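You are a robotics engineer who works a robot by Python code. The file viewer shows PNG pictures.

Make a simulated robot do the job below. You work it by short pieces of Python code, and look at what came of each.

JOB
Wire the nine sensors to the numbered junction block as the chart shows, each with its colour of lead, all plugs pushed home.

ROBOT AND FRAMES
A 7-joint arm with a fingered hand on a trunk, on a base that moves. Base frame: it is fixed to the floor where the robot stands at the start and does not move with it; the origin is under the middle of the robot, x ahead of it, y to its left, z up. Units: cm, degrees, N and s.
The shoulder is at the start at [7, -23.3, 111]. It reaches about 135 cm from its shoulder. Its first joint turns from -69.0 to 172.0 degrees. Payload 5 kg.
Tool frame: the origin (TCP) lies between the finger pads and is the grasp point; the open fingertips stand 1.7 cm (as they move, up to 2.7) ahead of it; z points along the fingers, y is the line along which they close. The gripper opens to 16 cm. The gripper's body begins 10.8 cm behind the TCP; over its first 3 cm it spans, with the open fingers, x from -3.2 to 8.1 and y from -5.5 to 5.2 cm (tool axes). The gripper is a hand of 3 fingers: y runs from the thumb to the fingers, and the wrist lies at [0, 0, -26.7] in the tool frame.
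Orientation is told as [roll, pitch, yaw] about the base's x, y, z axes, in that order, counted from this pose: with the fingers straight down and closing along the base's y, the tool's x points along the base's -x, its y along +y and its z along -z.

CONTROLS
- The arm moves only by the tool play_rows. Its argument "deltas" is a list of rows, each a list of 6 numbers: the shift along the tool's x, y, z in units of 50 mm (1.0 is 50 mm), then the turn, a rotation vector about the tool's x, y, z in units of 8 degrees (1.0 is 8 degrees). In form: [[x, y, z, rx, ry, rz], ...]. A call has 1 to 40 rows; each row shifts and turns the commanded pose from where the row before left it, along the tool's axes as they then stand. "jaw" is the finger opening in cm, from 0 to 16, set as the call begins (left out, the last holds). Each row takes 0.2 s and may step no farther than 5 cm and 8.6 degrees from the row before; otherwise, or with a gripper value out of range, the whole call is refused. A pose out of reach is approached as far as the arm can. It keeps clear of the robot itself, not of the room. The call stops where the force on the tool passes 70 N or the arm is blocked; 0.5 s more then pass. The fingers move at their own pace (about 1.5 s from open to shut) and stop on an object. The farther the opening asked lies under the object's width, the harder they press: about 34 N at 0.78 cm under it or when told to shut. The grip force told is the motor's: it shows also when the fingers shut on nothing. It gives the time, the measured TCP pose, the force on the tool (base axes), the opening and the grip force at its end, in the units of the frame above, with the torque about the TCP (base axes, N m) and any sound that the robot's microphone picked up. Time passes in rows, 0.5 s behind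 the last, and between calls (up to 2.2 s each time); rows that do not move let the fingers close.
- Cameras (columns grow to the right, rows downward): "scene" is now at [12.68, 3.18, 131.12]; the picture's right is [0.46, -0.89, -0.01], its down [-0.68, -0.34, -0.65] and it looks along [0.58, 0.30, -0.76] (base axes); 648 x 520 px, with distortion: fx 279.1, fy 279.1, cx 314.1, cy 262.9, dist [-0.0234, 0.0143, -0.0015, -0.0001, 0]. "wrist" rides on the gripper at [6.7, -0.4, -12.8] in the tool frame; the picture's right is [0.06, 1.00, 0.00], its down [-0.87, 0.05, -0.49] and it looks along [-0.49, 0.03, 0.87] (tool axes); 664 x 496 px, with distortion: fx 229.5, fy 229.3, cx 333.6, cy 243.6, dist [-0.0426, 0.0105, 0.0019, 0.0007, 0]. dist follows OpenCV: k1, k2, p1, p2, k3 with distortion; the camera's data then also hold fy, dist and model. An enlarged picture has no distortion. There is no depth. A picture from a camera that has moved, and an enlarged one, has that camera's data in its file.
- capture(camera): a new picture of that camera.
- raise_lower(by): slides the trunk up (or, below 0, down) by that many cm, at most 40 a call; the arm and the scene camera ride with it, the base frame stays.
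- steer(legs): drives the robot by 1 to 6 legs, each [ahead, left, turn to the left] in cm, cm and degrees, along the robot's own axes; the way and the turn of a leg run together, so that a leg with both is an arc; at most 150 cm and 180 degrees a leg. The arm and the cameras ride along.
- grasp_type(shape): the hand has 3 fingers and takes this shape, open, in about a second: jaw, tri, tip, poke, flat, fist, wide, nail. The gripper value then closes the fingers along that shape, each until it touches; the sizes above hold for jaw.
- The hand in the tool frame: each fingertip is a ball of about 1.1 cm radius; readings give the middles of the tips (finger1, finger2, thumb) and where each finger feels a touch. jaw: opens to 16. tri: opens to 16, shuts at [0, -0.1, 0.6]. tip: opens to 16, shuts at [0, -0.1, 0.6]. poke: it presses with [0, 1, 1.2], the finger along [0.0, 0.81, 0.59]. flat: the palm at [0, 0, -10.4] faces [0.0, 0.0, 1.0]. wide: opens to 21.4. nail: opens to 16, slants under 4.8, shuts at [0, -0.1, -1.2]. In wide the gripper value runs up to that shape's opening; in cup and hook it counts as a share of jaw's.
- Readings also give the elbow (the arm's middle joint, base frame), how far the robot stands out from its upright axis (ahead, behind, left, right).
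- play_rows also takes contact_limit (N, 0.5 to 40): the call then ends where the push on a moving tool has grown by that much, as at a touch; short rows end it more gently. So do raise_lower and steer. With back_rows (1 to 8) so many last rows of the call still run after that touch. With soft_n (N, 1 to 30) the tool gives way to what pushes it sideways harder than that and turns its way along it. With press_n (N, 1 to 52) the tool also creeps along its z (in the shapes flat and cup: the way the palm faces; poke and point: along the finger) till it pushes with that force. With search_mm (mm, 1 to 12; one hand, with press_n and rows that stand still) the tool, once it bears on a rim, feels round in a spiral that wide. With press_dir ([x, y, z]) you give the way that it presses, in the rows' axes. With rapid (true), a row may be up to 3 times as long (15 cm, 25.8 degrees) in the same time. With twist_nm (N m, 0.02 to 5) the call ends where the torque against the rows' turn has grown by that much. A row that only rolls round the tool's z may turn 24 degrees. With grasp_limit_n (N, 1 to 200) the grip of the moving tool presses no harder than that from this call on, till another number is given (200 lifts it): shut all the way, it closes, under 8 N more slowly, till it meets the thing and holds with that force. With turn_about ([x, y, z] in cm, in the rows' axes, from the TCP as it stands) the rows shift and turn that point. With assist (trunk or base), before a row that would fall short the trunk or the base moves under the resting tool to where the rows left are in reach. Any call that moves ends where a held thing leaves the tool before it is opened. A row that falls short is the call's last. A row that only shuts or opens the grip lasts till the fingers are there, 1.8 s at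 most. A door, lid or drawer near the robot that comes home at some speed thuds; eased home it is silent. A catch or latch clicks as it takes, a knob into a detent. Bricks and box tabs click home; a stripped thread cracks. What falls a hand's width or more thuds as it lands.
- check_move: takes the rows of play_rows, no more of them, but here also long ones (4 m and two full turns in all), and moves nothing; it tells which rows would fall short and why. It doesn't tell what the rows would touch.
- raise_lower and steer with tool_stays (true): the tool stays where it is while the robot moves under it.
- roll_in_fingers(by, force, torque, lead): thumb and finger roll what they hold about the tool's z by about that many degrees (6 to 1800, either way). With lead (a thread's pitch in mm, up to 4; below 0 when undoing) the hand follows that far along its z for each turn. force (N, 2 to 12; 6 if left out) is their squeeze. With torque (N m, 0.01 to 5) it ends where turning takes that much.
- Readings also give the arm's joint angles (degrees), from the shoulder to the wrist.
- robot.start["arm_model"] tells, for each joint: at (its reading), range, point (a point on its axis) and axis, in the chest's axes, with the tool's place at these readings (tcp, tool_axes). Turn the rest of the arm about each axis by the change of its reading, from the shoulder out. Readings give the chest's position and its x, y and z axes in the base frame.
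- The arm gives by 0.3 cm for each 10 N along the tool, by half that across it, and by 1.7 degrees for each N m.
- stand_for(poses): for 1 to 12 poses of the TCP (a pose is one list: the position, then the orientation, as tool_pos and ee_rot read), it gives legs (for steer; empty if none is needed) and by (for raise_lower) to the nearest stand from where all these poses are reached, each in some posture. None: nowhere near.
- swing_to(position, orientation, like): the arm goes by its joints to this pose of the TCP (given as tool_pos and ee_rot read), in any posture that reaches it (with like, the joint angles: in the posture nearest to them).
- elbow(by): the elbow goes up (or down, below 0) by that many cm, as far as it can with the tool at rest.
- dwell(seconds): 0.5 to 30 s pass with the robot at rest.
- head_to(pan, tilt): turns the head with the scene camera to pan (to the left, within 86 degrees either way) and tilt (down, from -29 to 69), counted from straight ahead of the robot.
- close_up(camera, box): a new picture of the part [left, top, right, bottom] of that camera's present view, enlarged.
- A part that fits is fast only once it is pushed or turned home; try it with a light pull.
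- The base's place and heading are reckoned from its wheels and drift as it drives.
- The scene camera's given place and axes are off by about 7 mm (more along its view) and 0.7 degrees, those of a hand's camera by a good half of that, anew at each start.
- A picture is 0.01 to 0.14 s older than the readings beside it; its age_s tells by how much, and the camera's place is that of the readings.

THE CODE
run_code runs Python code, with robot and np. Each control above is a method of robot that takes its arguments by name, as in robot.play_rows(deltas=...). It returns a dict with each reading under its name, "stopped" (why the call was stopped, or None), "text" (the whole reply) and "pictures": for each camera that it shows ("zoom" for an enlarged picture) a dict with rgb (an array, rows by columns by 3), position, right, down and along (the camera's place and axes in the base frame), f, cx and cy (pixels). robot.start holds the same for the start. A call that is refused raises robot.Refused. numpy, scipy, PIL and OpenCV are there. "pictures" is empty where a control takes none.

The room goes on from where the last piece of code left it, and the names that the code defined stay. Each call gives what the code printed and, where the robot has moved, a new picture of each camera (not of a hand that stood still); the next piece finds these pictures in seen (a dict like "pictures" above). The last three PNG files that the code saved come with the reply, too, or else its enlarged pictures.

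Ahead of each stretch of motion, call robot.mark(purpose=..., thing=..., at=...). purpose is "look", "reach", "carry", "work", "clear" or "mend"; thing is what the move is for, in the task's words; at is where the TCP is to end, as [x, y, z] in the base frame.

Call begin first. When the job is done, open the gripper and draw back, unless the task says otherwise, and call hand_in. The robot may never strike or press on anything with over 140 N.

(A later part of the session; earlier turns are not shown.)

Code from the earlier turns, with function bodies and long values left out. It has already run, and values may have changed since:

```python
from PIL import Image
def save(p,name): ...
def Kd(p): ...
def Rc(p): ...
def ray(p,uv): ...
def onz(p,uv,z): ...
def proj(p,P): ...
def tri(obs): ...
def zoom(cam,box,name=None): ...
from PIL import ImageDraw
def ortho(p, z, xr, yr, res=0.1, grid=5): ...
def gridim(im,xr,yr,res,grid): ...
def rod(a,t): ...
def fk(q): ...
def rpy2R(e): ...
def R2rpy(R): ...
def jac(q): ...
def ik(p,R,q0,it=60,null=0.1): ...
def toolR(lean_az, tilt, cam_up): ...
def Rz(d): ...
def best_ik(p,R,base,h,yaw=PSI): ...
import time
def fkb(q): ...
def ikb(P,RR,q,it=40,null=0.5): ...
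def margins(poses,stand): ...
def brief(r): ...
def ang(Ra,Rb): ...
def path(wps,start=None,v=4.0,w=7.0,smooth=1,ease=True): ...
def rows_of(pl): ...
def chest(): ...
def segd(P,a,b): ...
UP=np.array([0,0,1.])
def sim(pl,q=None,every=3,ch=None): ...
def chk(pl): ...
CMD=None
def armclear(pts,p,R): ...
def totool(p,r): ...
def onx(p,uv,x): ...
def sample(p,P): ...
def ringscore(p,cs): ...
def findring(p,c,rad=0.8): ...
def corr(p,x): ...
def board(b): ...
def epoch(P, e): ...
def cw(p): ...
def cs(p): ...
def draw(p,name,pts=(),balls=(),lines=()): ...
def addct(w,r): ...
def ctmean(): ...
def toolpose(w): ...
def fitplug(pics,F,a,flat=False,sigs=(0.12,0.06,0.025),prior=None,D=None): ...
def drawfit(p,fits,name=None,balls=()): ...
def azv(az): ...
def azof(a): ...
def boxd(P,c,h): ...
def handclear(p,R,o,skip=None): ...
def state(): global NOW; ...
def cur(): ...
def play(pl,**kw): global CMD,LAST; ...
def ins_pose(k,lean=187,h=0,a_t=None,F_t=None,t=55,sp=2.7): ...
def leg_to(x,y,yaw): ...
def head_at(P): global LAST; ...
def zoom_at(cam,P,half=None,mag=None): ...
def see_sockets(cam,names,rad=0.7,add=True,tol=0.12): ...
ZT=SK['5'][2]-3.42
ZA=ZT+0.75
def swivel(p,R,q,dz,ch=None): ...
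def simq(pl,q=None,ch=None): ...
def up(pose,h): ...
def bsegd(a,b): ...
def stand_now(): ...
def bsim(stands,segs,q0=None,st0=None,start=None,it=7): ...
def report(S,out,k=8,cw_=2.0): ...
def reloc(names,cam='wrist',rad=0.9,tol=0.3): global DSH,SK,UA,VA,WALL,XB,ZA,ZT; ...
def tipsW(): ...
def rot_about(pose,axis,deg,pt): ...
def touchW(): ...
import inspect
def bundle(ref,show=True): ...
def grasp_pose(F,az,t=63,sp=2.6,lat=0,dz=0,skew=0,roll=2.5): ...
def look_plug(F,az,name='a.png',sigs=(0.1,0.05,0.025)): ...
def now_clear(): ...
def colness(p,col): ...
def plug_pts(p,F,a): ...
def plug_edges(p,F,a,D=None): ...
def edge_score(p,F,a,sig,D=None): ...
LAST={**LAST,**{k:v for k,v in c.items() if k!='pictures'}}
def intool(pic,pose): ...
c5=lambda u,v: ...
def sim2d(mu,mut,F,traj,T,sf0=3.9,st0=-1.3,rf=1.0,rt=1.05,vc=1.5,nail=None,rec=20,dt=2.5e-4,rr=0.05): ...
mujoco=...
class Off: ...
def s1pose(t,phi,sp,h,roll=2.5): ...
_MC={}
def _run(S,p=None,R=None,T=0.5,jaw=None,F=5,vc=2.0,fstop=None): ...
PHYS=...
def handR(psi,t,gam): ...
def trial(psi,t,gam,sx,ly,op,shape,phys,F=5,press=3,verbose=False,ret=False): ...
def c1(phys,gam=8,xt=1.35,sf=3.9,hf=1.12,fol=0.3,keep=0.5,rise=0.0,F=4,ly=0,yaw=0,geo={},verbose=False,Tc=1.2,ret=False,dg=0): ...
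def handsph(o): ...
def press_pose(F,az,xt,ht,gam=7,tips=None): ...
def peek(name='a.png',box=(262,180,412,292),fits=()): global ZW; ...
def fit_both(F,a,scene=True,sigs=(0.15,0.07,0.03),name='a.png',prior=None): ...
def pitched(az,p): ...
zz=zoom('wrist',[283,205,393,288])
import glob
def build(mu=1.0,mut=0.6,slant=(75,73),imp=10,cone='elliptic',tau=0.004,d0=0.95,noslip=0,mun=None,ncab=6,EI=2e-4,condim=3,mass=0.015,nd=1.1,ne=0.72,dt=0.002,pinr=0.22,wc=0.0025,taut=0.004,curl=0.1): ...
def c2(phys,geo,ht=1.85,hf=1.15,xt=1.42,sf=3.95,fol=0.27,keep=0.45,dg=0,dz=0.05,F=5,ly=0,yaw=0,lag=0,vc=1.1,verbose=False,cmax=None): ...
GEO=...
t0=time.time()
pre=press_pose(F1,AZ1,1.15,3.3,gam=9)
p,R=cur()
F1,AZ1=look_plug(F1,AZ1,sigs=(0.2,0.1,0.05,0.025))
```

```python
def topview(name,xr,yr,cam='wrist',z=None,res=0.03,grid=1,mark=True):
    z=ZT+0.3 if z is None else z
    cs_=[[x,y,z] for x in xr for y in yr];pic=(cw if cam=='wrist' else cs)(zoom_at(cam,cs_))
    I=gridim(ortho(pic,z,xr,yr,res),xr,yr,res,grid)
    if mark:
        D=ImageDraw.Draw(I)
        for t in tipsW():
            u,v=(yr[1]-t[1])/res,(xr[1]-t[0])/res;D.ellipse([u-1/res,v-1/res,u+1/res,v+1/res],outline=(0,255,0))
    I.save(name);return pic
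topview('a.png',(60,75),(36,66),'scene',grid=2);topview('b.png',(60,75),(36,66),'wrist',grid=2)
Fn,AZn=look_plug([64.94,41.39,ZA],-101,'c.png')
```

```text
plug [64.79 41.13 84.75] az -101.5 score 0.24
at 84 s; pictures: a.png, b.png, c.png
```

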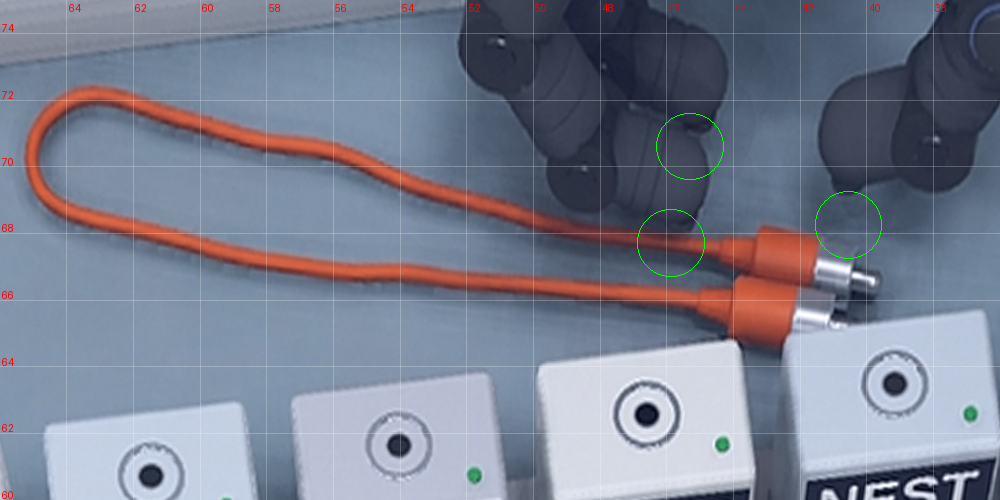

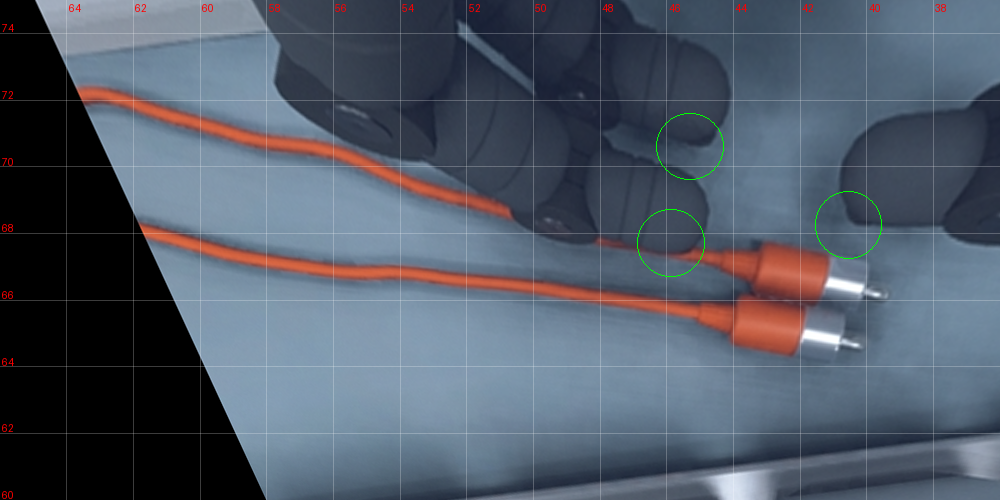

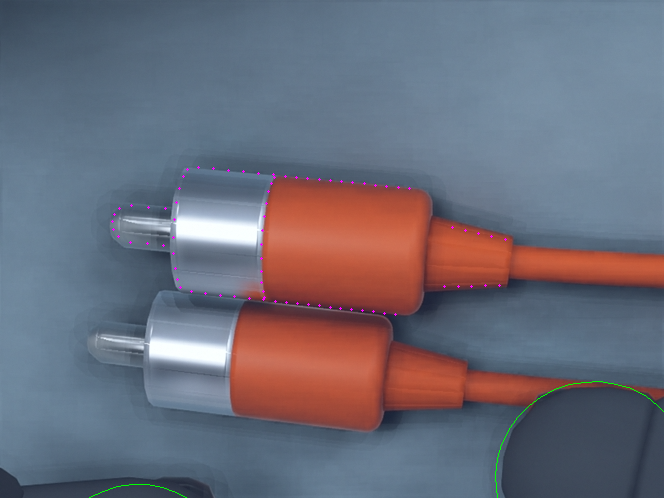

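```python
F1,AZ1=look_plug([66.3,40.75,ZA],-101,'c.png',sigs=(0.2,0.1,0.05,0.025))
TP=np.array([[1.5,2.58,-1.15],[-1.5,2.58,-1.15],[-0.03,-2.75,-1.3]])
side=azv(AZ1+90);print('spacing',(F1-Fn)@side)
gA=press_pose(F1+side*(1.5-0.72),AZ1,1.2,2.42,gam=10,tips=TP)
gB=press_pose(Fn+side*3.45+azv(AZ1)*((F1-Fn)@azv(AZ1)),AZ1,1.2,2.42,gam=10,tips=TP)
pl=path([up(gA,1.0)],v=0.8,ease=False);pl+=path([gA],start=pl[-1],v=0.5,ease=False)[1:];pl+=path([gB],start=gA,v=0.4,ease=False)[1:]
robot.mark(purpose='mend',thing='orange lead behind the sensors, first plug',at=[float(x) for x in gB[0]])
r=play(pl,contact_limit=6);print(tipsW(),touchW())
F1,AZ1=look_plug(F1+side*1.4,AZ1,'a.png',sigs=(0.3,0.2,0.1,0.05,0.025));print('tool lateral offset',(cur()[1].T@(F1-cur()[0])))
```

```text
plug [66.3  40.48 84.75] az -100.5 score 0.19
spacing 1.605781048766004
t 86.1 stop stopped in row 6: the force on the tool changed by as much as was asked; the commanded pose now lies on the row's line, as far along as the tool got pos [67.46 41.65 85.47] err [-0.9   0.2   0.74] ang 0.5 F [-0.5, -0.5, 3.2] open 2.88 grip 0.1 q [77.7, 50.8, -105.9, 79.3, -71.2, -6.2, 70.1] elb [46.31, 15.31, 141.08]
    torque: [0.05, 0.05, -0.01] | fingertips: [[1.49, 2.46, -1.36], [-1.48, 2.48, -1.12], [-0.04, -2.7, -1.31]] | touch: [[2.12, 1.8, -0.19], -, -] | joints allow a turn about the tool's z of: [110.0, -250.0] | stopped in row 6: the force on the tool changed by as much as was asked; the commanded pose now lies on the row's line, as far along as the tool got
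[[66.5  44.53 86.48]
 [69.41 43.95 86.24]
 [67.04 39.21 87.16]] [[65.73, 43.84, 85.42], None, None]
plug [66.35 40.45 84.75] az -101.0 score 0.18
tool lateral offset [ 0.87 -1.29  0.92]
at 86 s; pictures: scene, wrist, c.png, a.png
```

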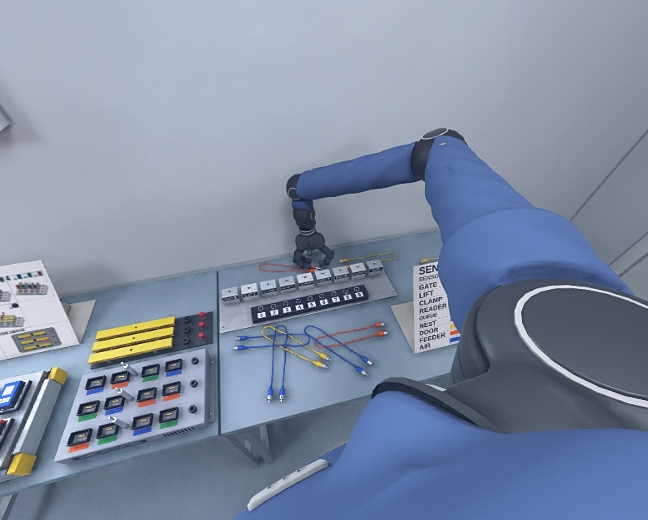

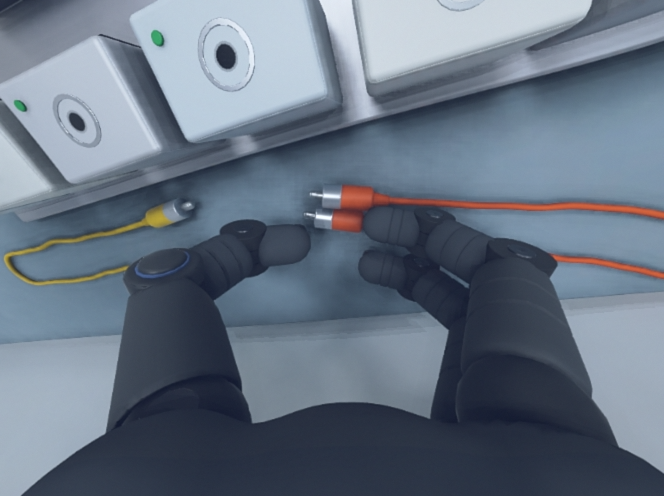

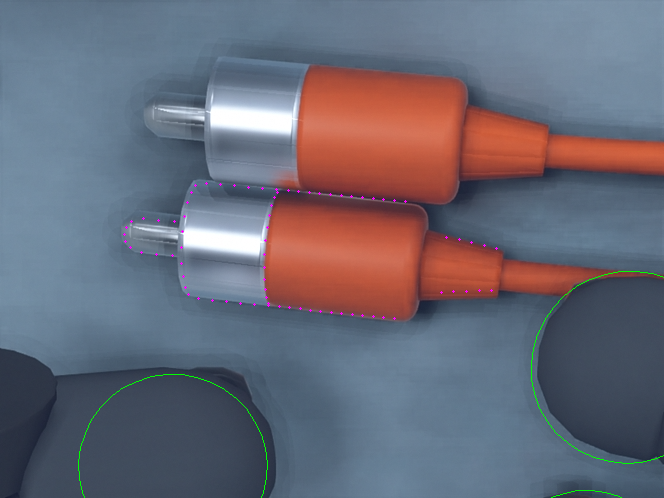

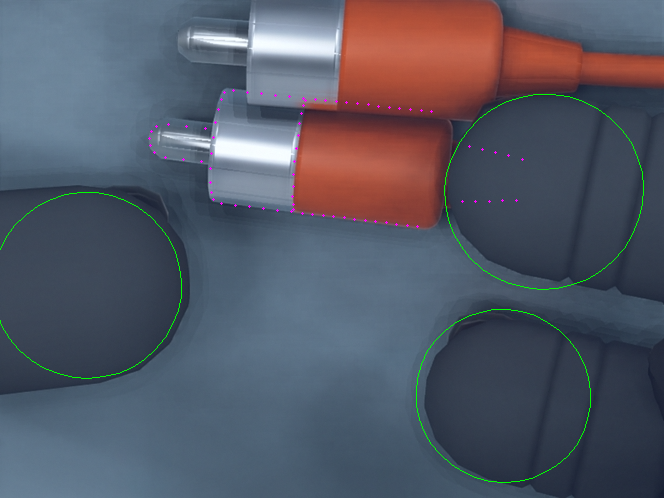

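```python
TP=np.array([[1.5,2.92,-1.1],[-1.5,2.92,-1.1],[-0.03,-3.05,-1.22]])
F1=np.array([66.33,40.46,ZA]);AZ1=-100.7
gA=press_pose(F1+side*(1.5-0.8),AZ1,1.25,2.42,gam=10,tips=TP)
gB=press_pose(Fn+side*3.5+azv(AZ1)*((F1-Fn)@azv(AZ1)),AZ1,1.25,2.42,gam=10,tips=TP)
pl=path([up(gA,1.0)],v=0.3,ease=False);pl+=path([gA],start=pl[-1],v=0.4,ease=False)[1:];pl+=path([gB],start=gA,v=0.4,ease=False)[1:]
r=play(pl,jaw=3.8,contact_limit=6);print(tipsW(),touchW())
F1,AZ1=look_plug(F1+side*1.2,AZ1,'a.png',sigs=(0.3,0.2,0.1,0.05,0.025));print('tool lateral offset',(cur()[1].T@(F1-cur()[0])))
```

```text
t 88.3 stop None pos [68.44 41.73 84.56] err [-0.01  0.05 -0.19] ang 0.4 F [-0.1, 0.6, 0.0] open 3.78 grip 0.1 q [77.1, 49.5, -106.0, 76.9, -71.2, -6.4, 69.2] elb [46.53, 16.51, 140.34]
    torque: [0.01, 0.01, -0.03] | fingertips: [[1.48, 2.92, -1.21], [-1.54, 2.9, -1.1], [0.04, -3.1, -1.24]] | joints allow a turn about the tool's z of: [110.0, -250.0]
[[67.56 45.03 85.29]
 [70.52 44.43 85.2 ]
 [67.85 38.93 86.27]] []
plug [66.97 40.53 84.75] az -111.6 score 0.26
tool lateral offset [ 1.22 -1.47  0.04]
at 88 s; pictures: scene, wrist, a.png
```

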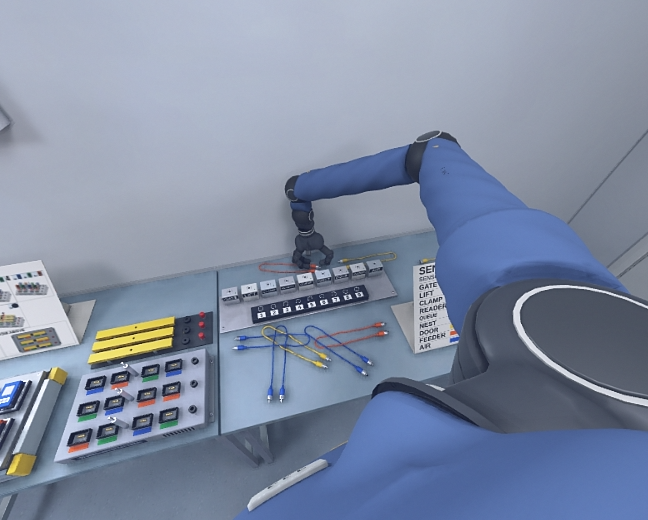

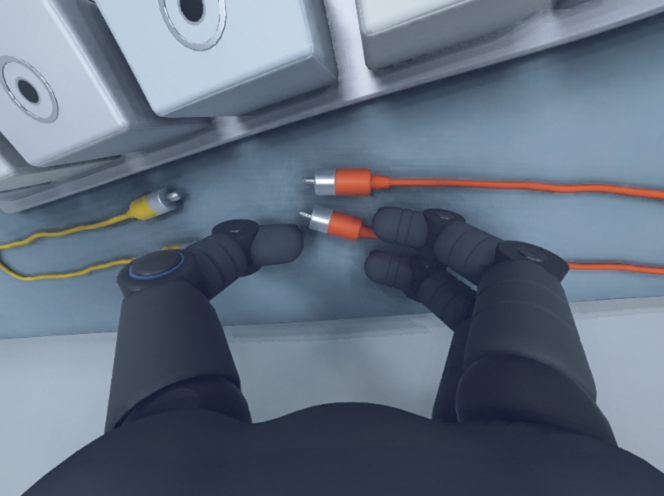

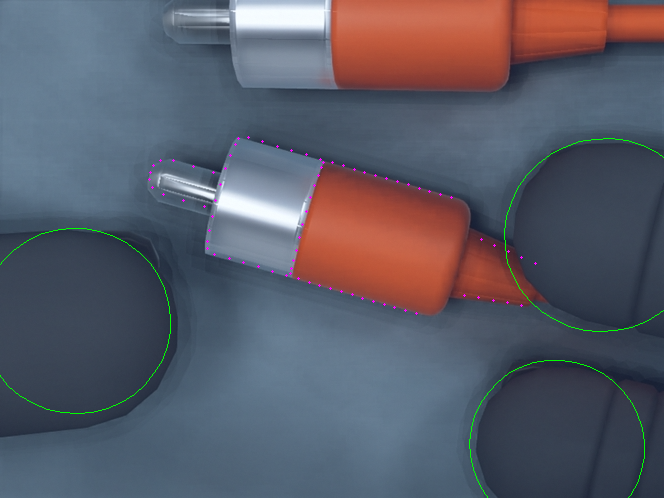

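```python
TP=np.array([[1.5,2.55,-1.17],[-1.5,2.55,-1.17],[-0.02,-2.72,-1.3]])
pinpt=F1+azv(AZ1)*0.7;AZH=-114
g0=press_pose(pinpt-azv(AZH)*0.7,AZH,1.2,2.45,gam=10.5,tips=TP);print(handclear(*g0,3));pl=path([g0],v=0.4,w=3.5,ease=False);sim(pl,every=9)
r=play(pl,jaw=2.9,contact_limit=6);print(tipsW(),touchW())
F1,AZ1=look_plug(F1,AZ1,'a.png',sigs=(0.2,0.1,0.05,0.025));p,R=cur();print('tool F',R.T@(F1-p),'a',R.T@azv(AZ1),'s',-(tipsW()-F1)@azv(AZ1),'lat',(tipsW()-F1)@azv(AZ1+90))
```

```text
{'table': 0.51, 'wall': 1.39, 'sens': 2.46, 'block': 11.54, 'chart': 34.38}
0 [68.4 41.7 84.6] [  78.   49. -108.   76.  -70.   -5.   69.] e0.0 elb [ 47.  17. 140.] ([31.1, 29.2, 40.7, 40.2], 4.8)
4 [67.5 41.7 84.7] [  79.   49. -110.   76.  -70.   -2.   82.] e0.0 elb [ 48.  17. 141.] ([31.9, 29.9, 40.6, 39.9], 4.8)
t 89.6 stop None pos [67.34 41.48 84.69] err [-0.17 -0.2  -0.04] ang 0.2 F [0.3, 0.2, 0.4] open 2.84 grip 0.0 q [75.7, 50.0, -103.3, 76.4, -73.3, -5.1, 81.0] elb [46.29, 16.08, 139.5]
    torque: [0.01, -0.01, 0.0] | fingertips: [[1.48, 2.53, -1.2], [-1.48, 2.46, -1.21], [0.02, -2.53, -1.38]] | joints allow a turn about the tool's z of: [90.0, -260.0]
[[67.08 44.54 85.49]
 [69.76 43.28 85.5 ]
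 [66.4  39.41 86.45]] []
plug [66.66 40.45 84.75] az -110.2 score 0.25
tool F [ 0.2  -1.22  0.14] a [-0.07 -0.99  0.16] s [ 3.99  3.73 -1.07] lat [-1.02  1.93  0.12]
at 90 s; pictures: scene, wrist, a.png
```

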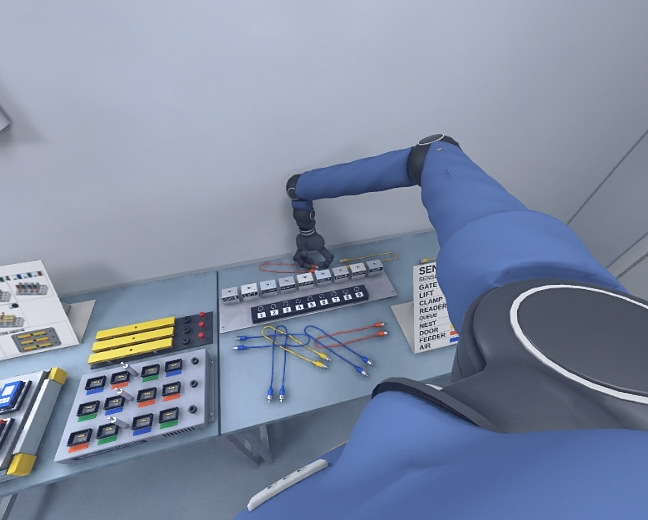

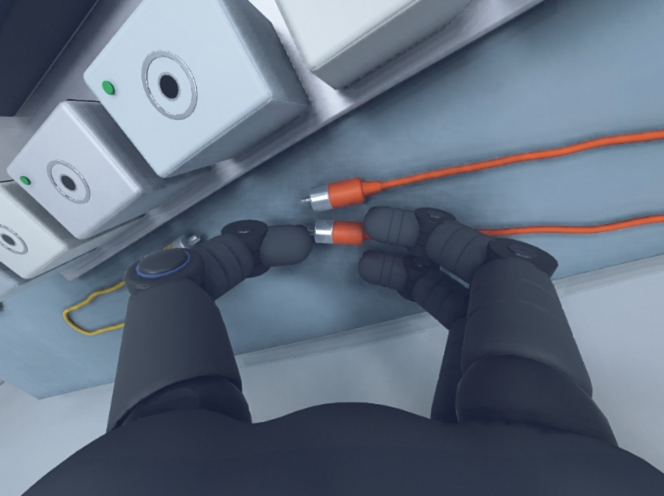

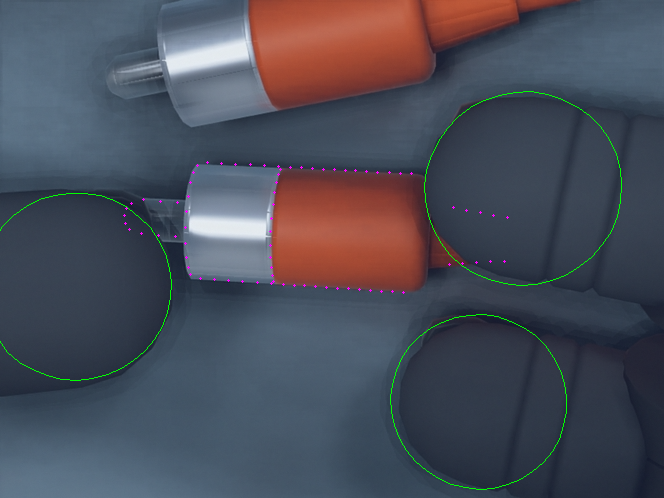

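```python
TP=np.array(LAST['fingertips']);pinpt=F1+azv(AZ1)*0.7
g1=press_pose(pinpt-azv(AZH)*0.7,AZH,1.3,1.88,gam=8.5,tips=TP);print(TP@g1[1].T+g1[0])
robot.mark(purpose='work',thing='orange lead behind the sensors, first plug',at=[float(x) for x in g1[0]])
r=play(path([g1],v=0.25,ease=False),contact_limit=6);print(tipsW(),touchW())
Fp,ap=fit_both(F1+azv(AZ1)*0.2,pitched(AZ1,20))
KEEP=dict(w=zoom('wrist',[283,205,393,288]),s=zoom_at('scene',[F1]),pose=cur(),last=LAST)
I=Image.fromarray(np.asarray(KEEP['s']['rgb']).astype(np.uint8)).crop((224,180,424,330)).resize((1000,750),Image.BICUBIC).point(lambda v:min(255,v*1.7));I.save('b.png')
```

```text
[[66.86 44.42 85.12]
 [69.54 43.16 85.14]
 [66.16 39.25 85.88]]
t 90.5 stop None pos [67.25 41.71 84.44] err [0.11 0.31 0.22] ang 0.5 F [-0.3, -1.3, 4.7] open 2.92 grip 0.1 q [75.1, 51.4, -102.7, 78.1, -71.1, -5.7, 81.0] elb [45.96, 14.82, 139.65]
    torque: [-0.06, 0.04, 0.02] | fingertips: [[1.48, 2.53, -1.2], [-1.48, 2.46, -1.21], [0.02, -2.53, -1.38]] | touch: [-, -, [-0.05, -1.79, -0.28]] | joints allow a turn about the tool's z of: [90.0, -260.0]
[[66.98 44.73 85.32]
 [69.66 43.47 85.34]
 [66.3  39.56 86.11]] [None, None, [66.6, 40.06, 84.94]]
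plug F [66.83 40.59 84.76] a [-0.25 -0.84 -0.48] pitch 28.4 az -106.8 score 0.45 | tool F [ 0.03 -1.13 -0.29] a [-0.11 -0.81  0.58] | s [ 3.64  3.28 -0.51] rad [1.74 2.29 1.7 ]
at 92 s; pictures: scene, wrist, a.png, b.png
```

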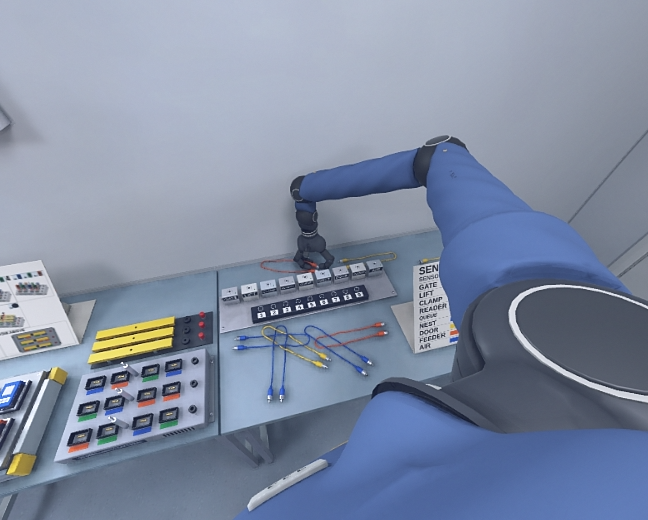

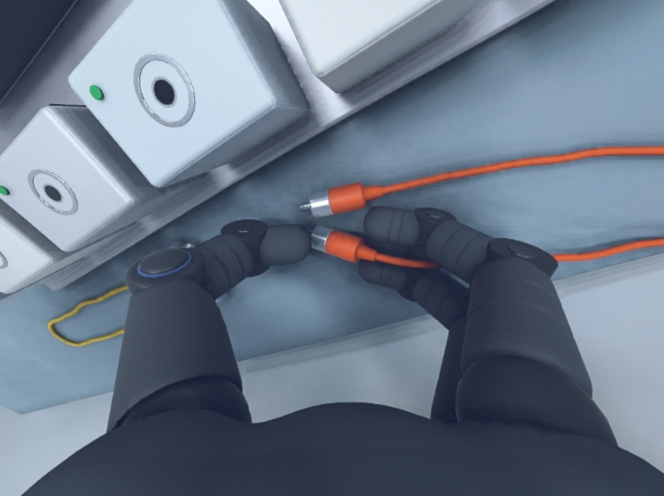

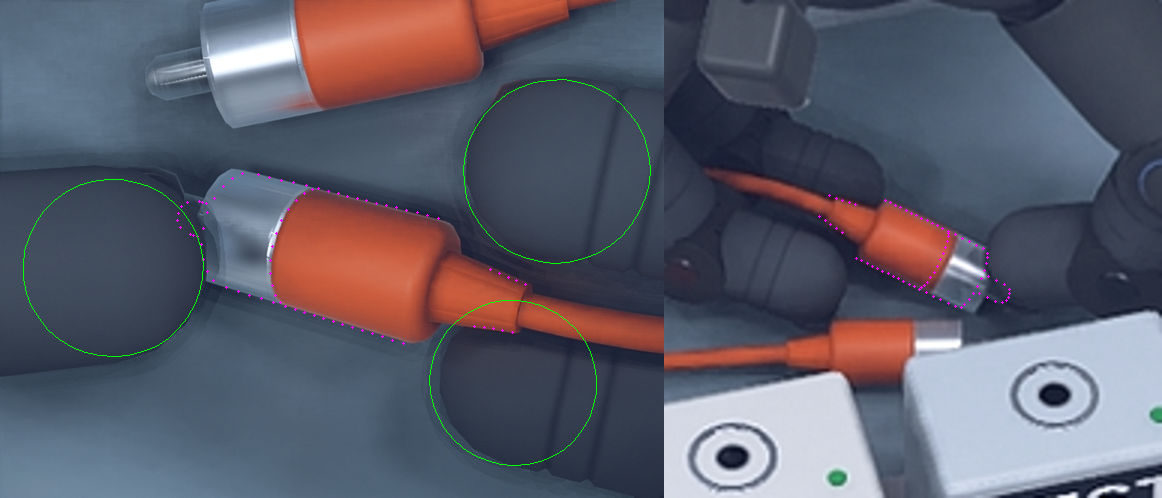

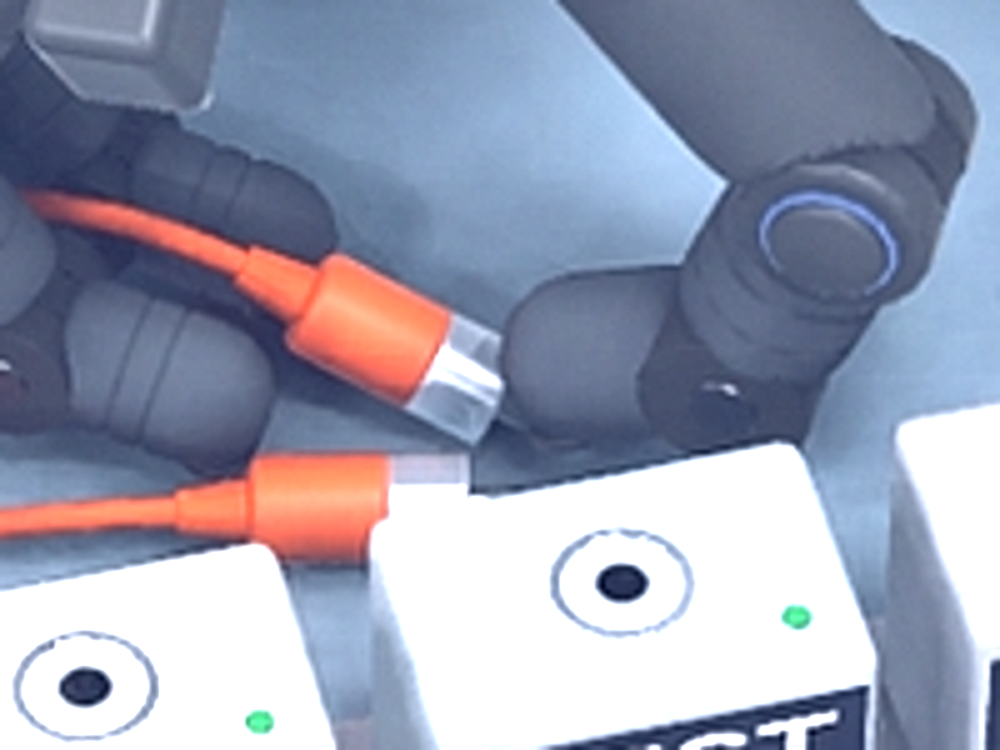

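```python
p,R=cur();T=tipsW()
g=rot_about(CMD,R[:,0],0,T[2]);yv=R[:,1]
g=rot_about(g,np.cross(UP,yv),1.5,T[2]);g=rot_about(g,UP,3,T[2]);g=(g[0]-yv*0.3+UP*0.05,g[1])
print('finger move',(g[1]@TP[:2].mean(0)+g[0])-(CMD[1]@TP[:2].mean(0)+CMD[0]))
r=play(path([g],start=CMD,v=0.2,w=2,ease=False),jaw=2.2,grasp_limit_n=7);print(tipsW(),touchW())
Fp,ap=fit_both(Fp,ap)
```

```text
finger move [-0.36 -0.2  -0.04]
t 93.4 stop None pos [67.14 41.31 84.38] err [0.24 0.19 0.13] ang 0.4 F [-0.6, 0.6, 2.0] open 2.37 grip 7.2 q [75.5, 50.8, -103.4, 78.1, -72.1, -6.2, 78.8] elb [46.09, 15.46, 139.79]
    torque: [-0.01, 0.01, 0.01] | fingertips: [[1.5, 2.23, -1.15], [-1.5, 2.18, -1.2], [0.04, -2.22, -1.37]] | touch: [[0.93, 1.54, -1.07], [-0.69, 1.69, -1.23], [-0.13, -1.29, -0.62]] | joints allow a turn about the tool's z of: [100.0, -260.0]
[[66.57 44.07 85.19]
 [69.36 42.96 85.26]
 [66.38 39.46 86.06]] [[66.86, 43.22, 85.21], [68.43, 42.8, 85.36], [66.83, 40.16, 85.18]]
plug F [66.99 40.34 84.45] a [-0.33 -0.91 -0.26] pitch 14.9 az -110.0 score 0.48 | tool F [-0.21 -0.96  0.07] a [-0.01 -0.92  0.39] | s [ 3.44  3.37 -0.58] rad [1.67 1.34 1.84]
at 94 s; pictures: scene, wrist, a.png
```

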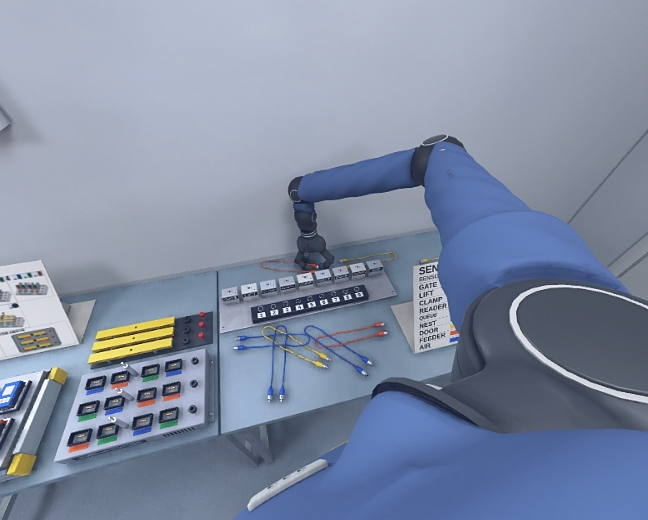

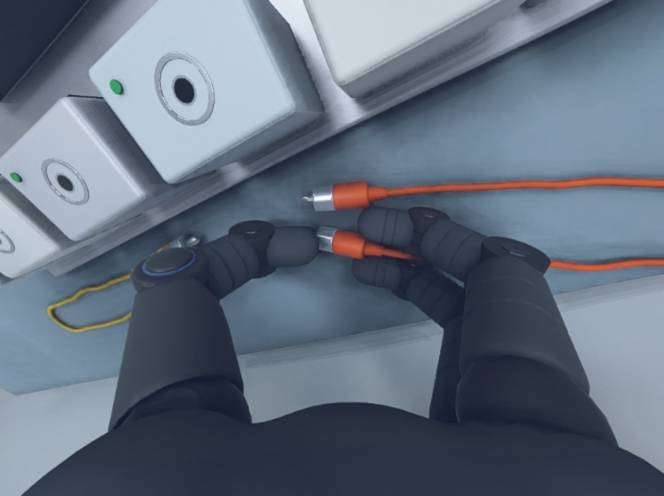

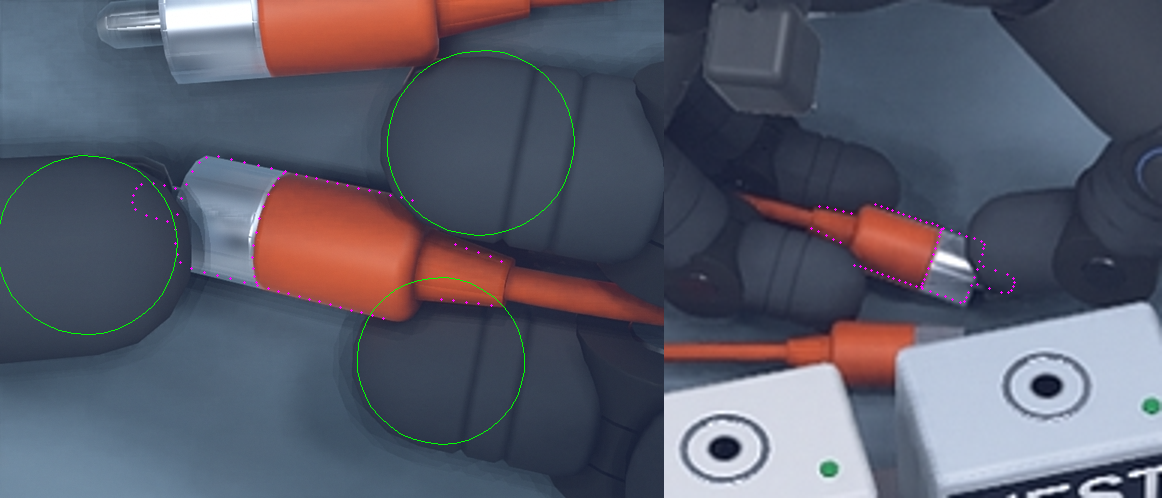

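```python
g=up(CMD,-0.05)
r=play([CMD,g],jaw=2.6,grasp_limit_n=7);print(tipsW(),touchW())
def ontable(F,a): return 2.0*(F[2]-ZT-max(0.75*np.sqrt(1-a[2]**2),0.28-0.7*a[2]))**2
Fp,ap=fit_both([66.9,40.4,84.72],pitched(-110,22),prior=ontable)
```

```text
t 94.3 stop None pos [67.08 41.25 84.27] err [0.18 0.13 0.07] ang 0.4 F [0.3, -0.8, 1.6] open 2.5 grip 0.1 q [75.4, 50.8, -103.5, 78.0, -72.0, -6.2, 78.8] elb [46.01, 15.37, 139.56]
    torque: [0.02, 0.0, 0.01] | fingertips: [[1.5, 2.3, -1.2], [-1.51, 2.35, -1.2], [0.04, -2.43, -1.42]] | touch: [-, -, [-0.12, -1.6, -0.34]] | joints allow a turn about the tool's z of: [100.0, -260.0]
[[66.42 44.07 85.07]
 [69.25 43.05 85.07]
 [66.13 39.21 85.98]] [None, None, [66.52, 39.78, 84.79]]
plug F [66.69 40.45 84.72] a [-0.31 -0.91 -0.28] pitch 16.4 az -109.0 score 0.53 | tool F [-0.05 -0.91 -0.37] a [-0.03 -0.91  0.42] | s [ 3.31  3.27 -0.94] rad [1.57 1.67 1.59]
at 95 s; pictures: scene, wrist, a.png
```

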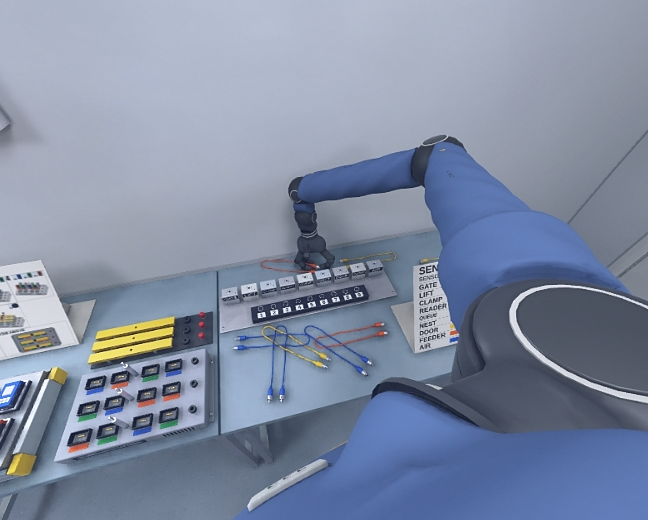

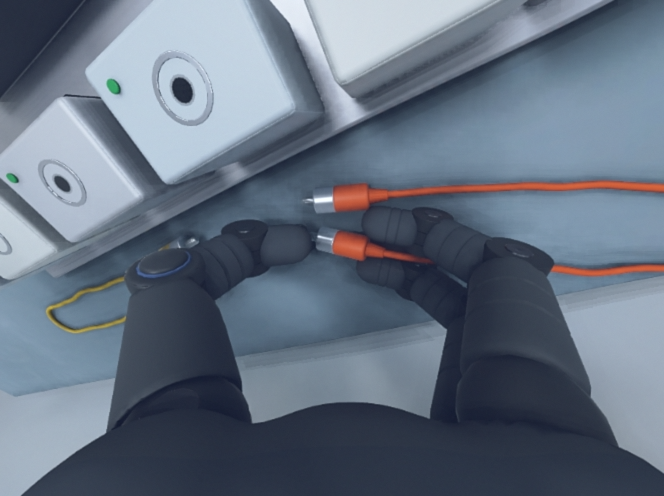

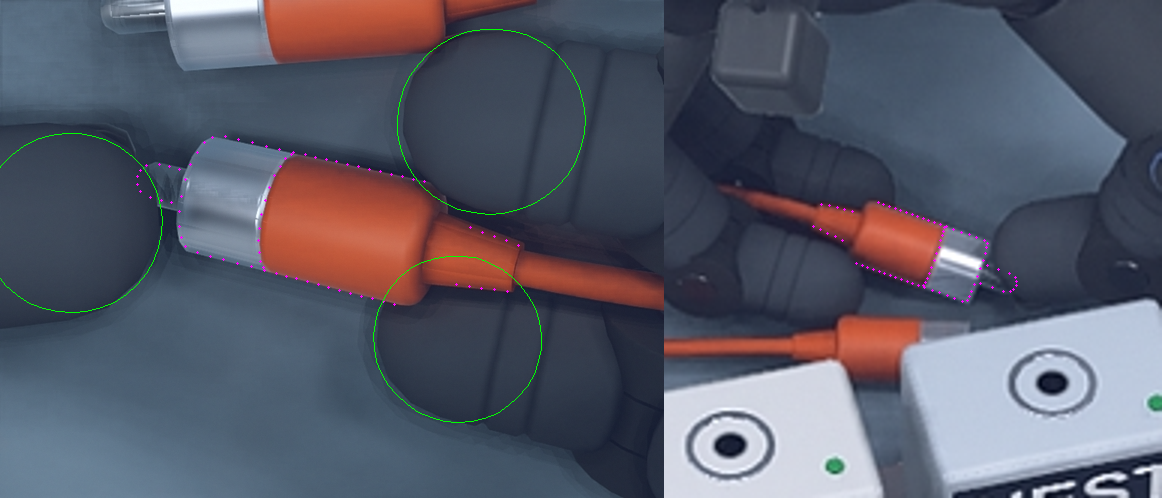

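```python
p,R=cur();T=tipsW();yv=R[:,1];ax=np.cross(UP,yv)
g=rot_about((p,R),ax,-2.8,T[:2].mean(0));g=(g[0]-yv*[1,1,0]*0.12+UP*0.0,g[1]);TP=np.array(LAST['fingertips'])
print('moves',TP@g[1].T+g[0]-T)
r=play(path([g],v=0.2,w=1.5,ease=False),contact_limit=6);print(tipsW(),touchW())
def ontable(F,a): return 2.0*(F[2]-ZT-max(0.75*np.sqrt(1-a[2]**2),0.28-0.8*a[2]))**2
Fp,ap=fit_both(Fp,pitched(-109,24),prior=ontable)
```

```text
moves [[-0.04 -0.11 -0.  ]
 [-0.04 -0.11  0.  ]
 [-0.06 -0.15 -0.23]]
t 95.8 stop None pos [67.   41.29 84.26] err [0.08 0.1  0.16] ang 0.3 F [0.5, -0.1, 0.2] open 2.6 grip 0.0 q [75.2, 52.5, -103.5, 79.4, -69.0, -5.9, 78.1] elb [45.69, 14.05, 139.83]
    torque: [0.01, -0.02, 0.0] | fingertips: [[1.51, 2.42, -1.06], [-1.48, 2.31, -1.04], [0.01, -2.51, -1.34]] | touch: [[0.66, 1.95, -1.33], [-0.66, 1.9, -1.4], [-0.12, -1.75, -0.19]] | joints allow a turn about the tool's z of: [100.0, -260.0]
[[66.47 44.17 85.09]
 [69.23 43.   85.08]
 [66.14 39.08 85.85]] [[67.11, 43.43, 85.4], [68.33, 42.92, 85.48], [66.49, 39.61, 84.63]]
plug F [66.83 40.54 84.7 ] a [-0.32 -0.89 -0.33] pitch 19.4 az -109.6 score 0.52 | tool F [-0.11 -0.76 -0.35] a [-0.02 -0.91  0.42] | s [ 3.22  3.05 -1.16] rad [1.7  1.59 1.64]
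at 96 s; pictures: scene, wrist, a.png
```

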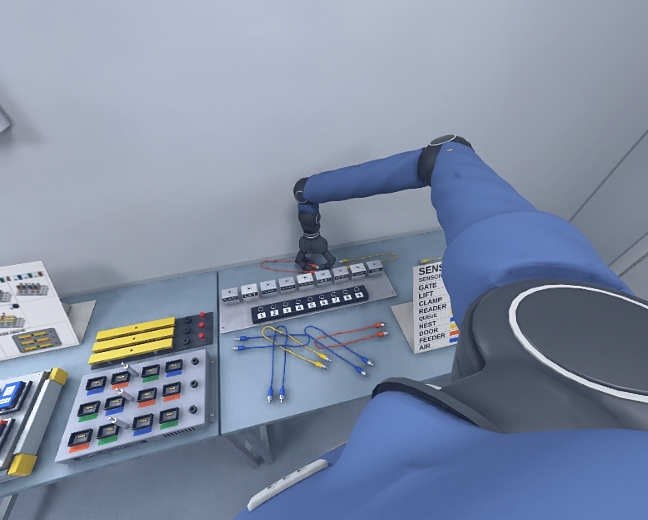

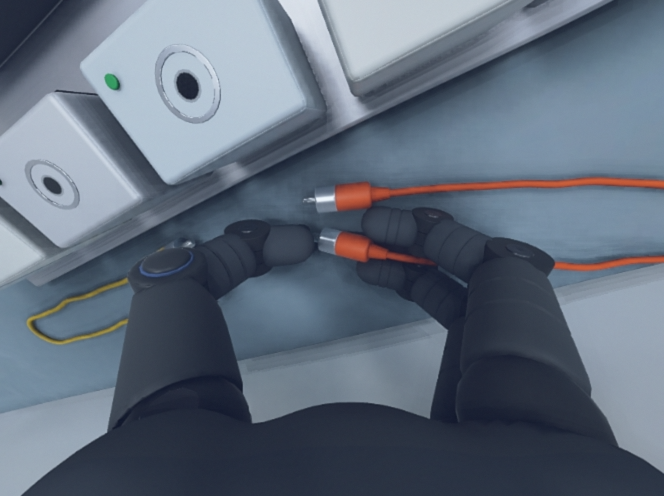

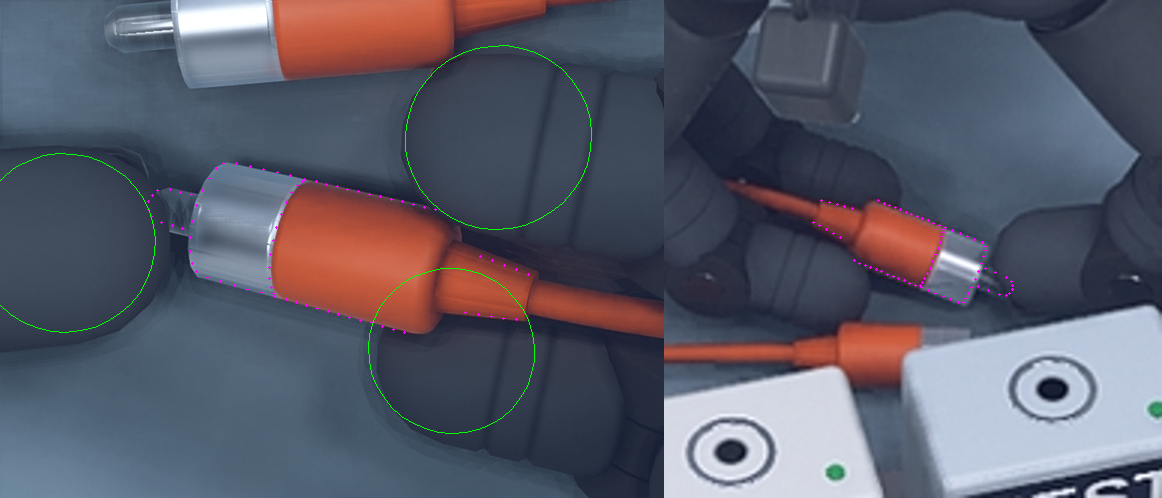

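```python
p,R=cur();yv=R[:,1];g=(p-yv*[1,1,0]*0.25+UP*0.03,R)
r=play(path([g],v=0.2,ease=False)+[g],jaw=1.5,grasp_limit_n=7);print(tipsW(),touchW())
Fp,ap=fit_both(Fp,pitched(-109,35),prior=ontable,sigs=(0.3,0.15,0.07,0.03))
```

```text
t 97.3 stop None pos [66.95 40.88 84.07] err [ 0.05 -0.14 -0.22] ang 0.2 F [1.0, 0.6, 0.6] open 1.65 grip 6.0 q [75.1, 52.7, -103.5, 79.7, -68.9, -5.9, 78.1] elb [45.61, 13.8, 139.96]
    torque: [0.01, -0.03, 0.01] | fingertips: [[1.5, 1.67, -1.29], [-1.47, 1.79, -1.3], [-0.04, -1.78, -1.49]] | touch: [[0.91, 1.39, -1.63], [-0.72, 1.51, -1.6], [-0.12, -0.98, -0.48]] | joints allow a turn about the tool's z of: [100.0, -260.0]
[[66.18 43.09 85.21]
 [69.   42.15 85.2 ]
 [66.41 39.35 85.74]] [[66.64, 42.65, 85.57], [68.21, 42.18, 85.53], [66.73, 39.97, 84.65]]
plug F [67.22 40.98 84.78] a [-0.21 -0.78 -0.59] pitch 36.4 az -104.8 score 0.44 | tool F [-0.22  0.11 -0.71] a [-0.09 -0.74  0.67] | s [ 1.68  1.52 -0.87] rad [1.7  1.55 1.86]
at 98 s; pictures: scene, wrist, a.png
```

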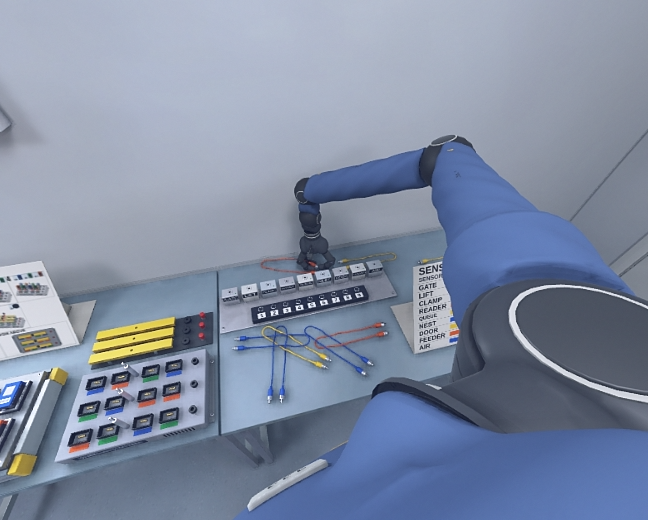

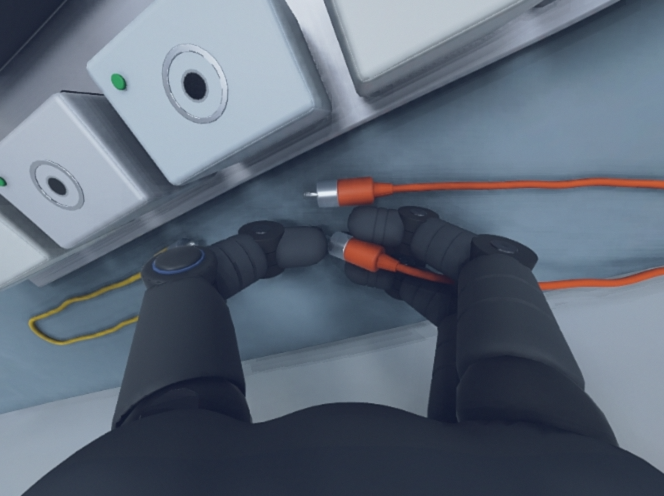

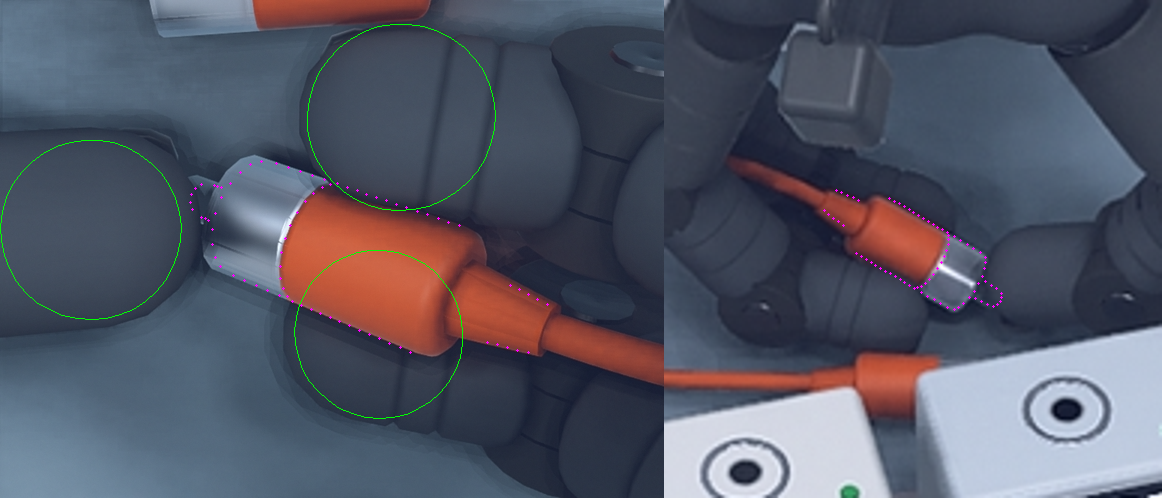

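```python
p,R=cur();yv=R[:,1];g=(p-yv*[1,1,0]*0.15+UP*0.6,R)
r=play(path([g],v=0.2,ease=False)+[g]*3,jaw=0,grasp_limit_n=7);print(tipsW(),touchW())
Fp,ap=fit_both(Fp+[0,0,0.2],pitched(-109,60),sigs=(0.4,0.25,0.15,0.07,0.03))
peek('b.png')
```

```text
t 99.6 stop None pos [66.81 40.85 84.86] err [-0.08  0.1   0.18] ang 0.2 F [0.6, 0.0, 0.0] open 0.37 grip 6.8 q [75.5, 53.1, -103.3, 80.3, -69.4, -5.9, 78.3] elb [45.56, 13.18, 140.13]
    mean force: [-0.2, 0.01, -0.11] | torque: [0.01, -0.02, -0.04] | fingertips: [[1.52, 1.1, -1.31], [-1.59, 1.19, -1.23], [-0.01, -1.17, -1.58]] | touch: [[0.7, 1.14, -1.49], [-0.82, 1.1, -1.35], [-0.04, -0.26, -0.86]] | joints allow a turn about the tool's z of: [100.0, -260.0]
[[65.83 42.53 86.06]
 [68.77 41.5  85.97]
 [66.47 39.9  86.55]] [[66.62, 42.29, 86.24], [68.02, 41.7, 86.1], [66.79, 40.67, 85.75]]
plug F [67.89 41.7  85.34] a [ 0.1  -0.59 -0.8 ] pitch 53.1 az -80.2 score 0.40 | tool F [-0.7   1.12 -0.59] a [-0.31 -0.44  0.85] | s [1.28 0.3  0.05] rad [1.95 1.06 2.59]
at 100 s; pictures: scene, wrist, a.png, b.png
```

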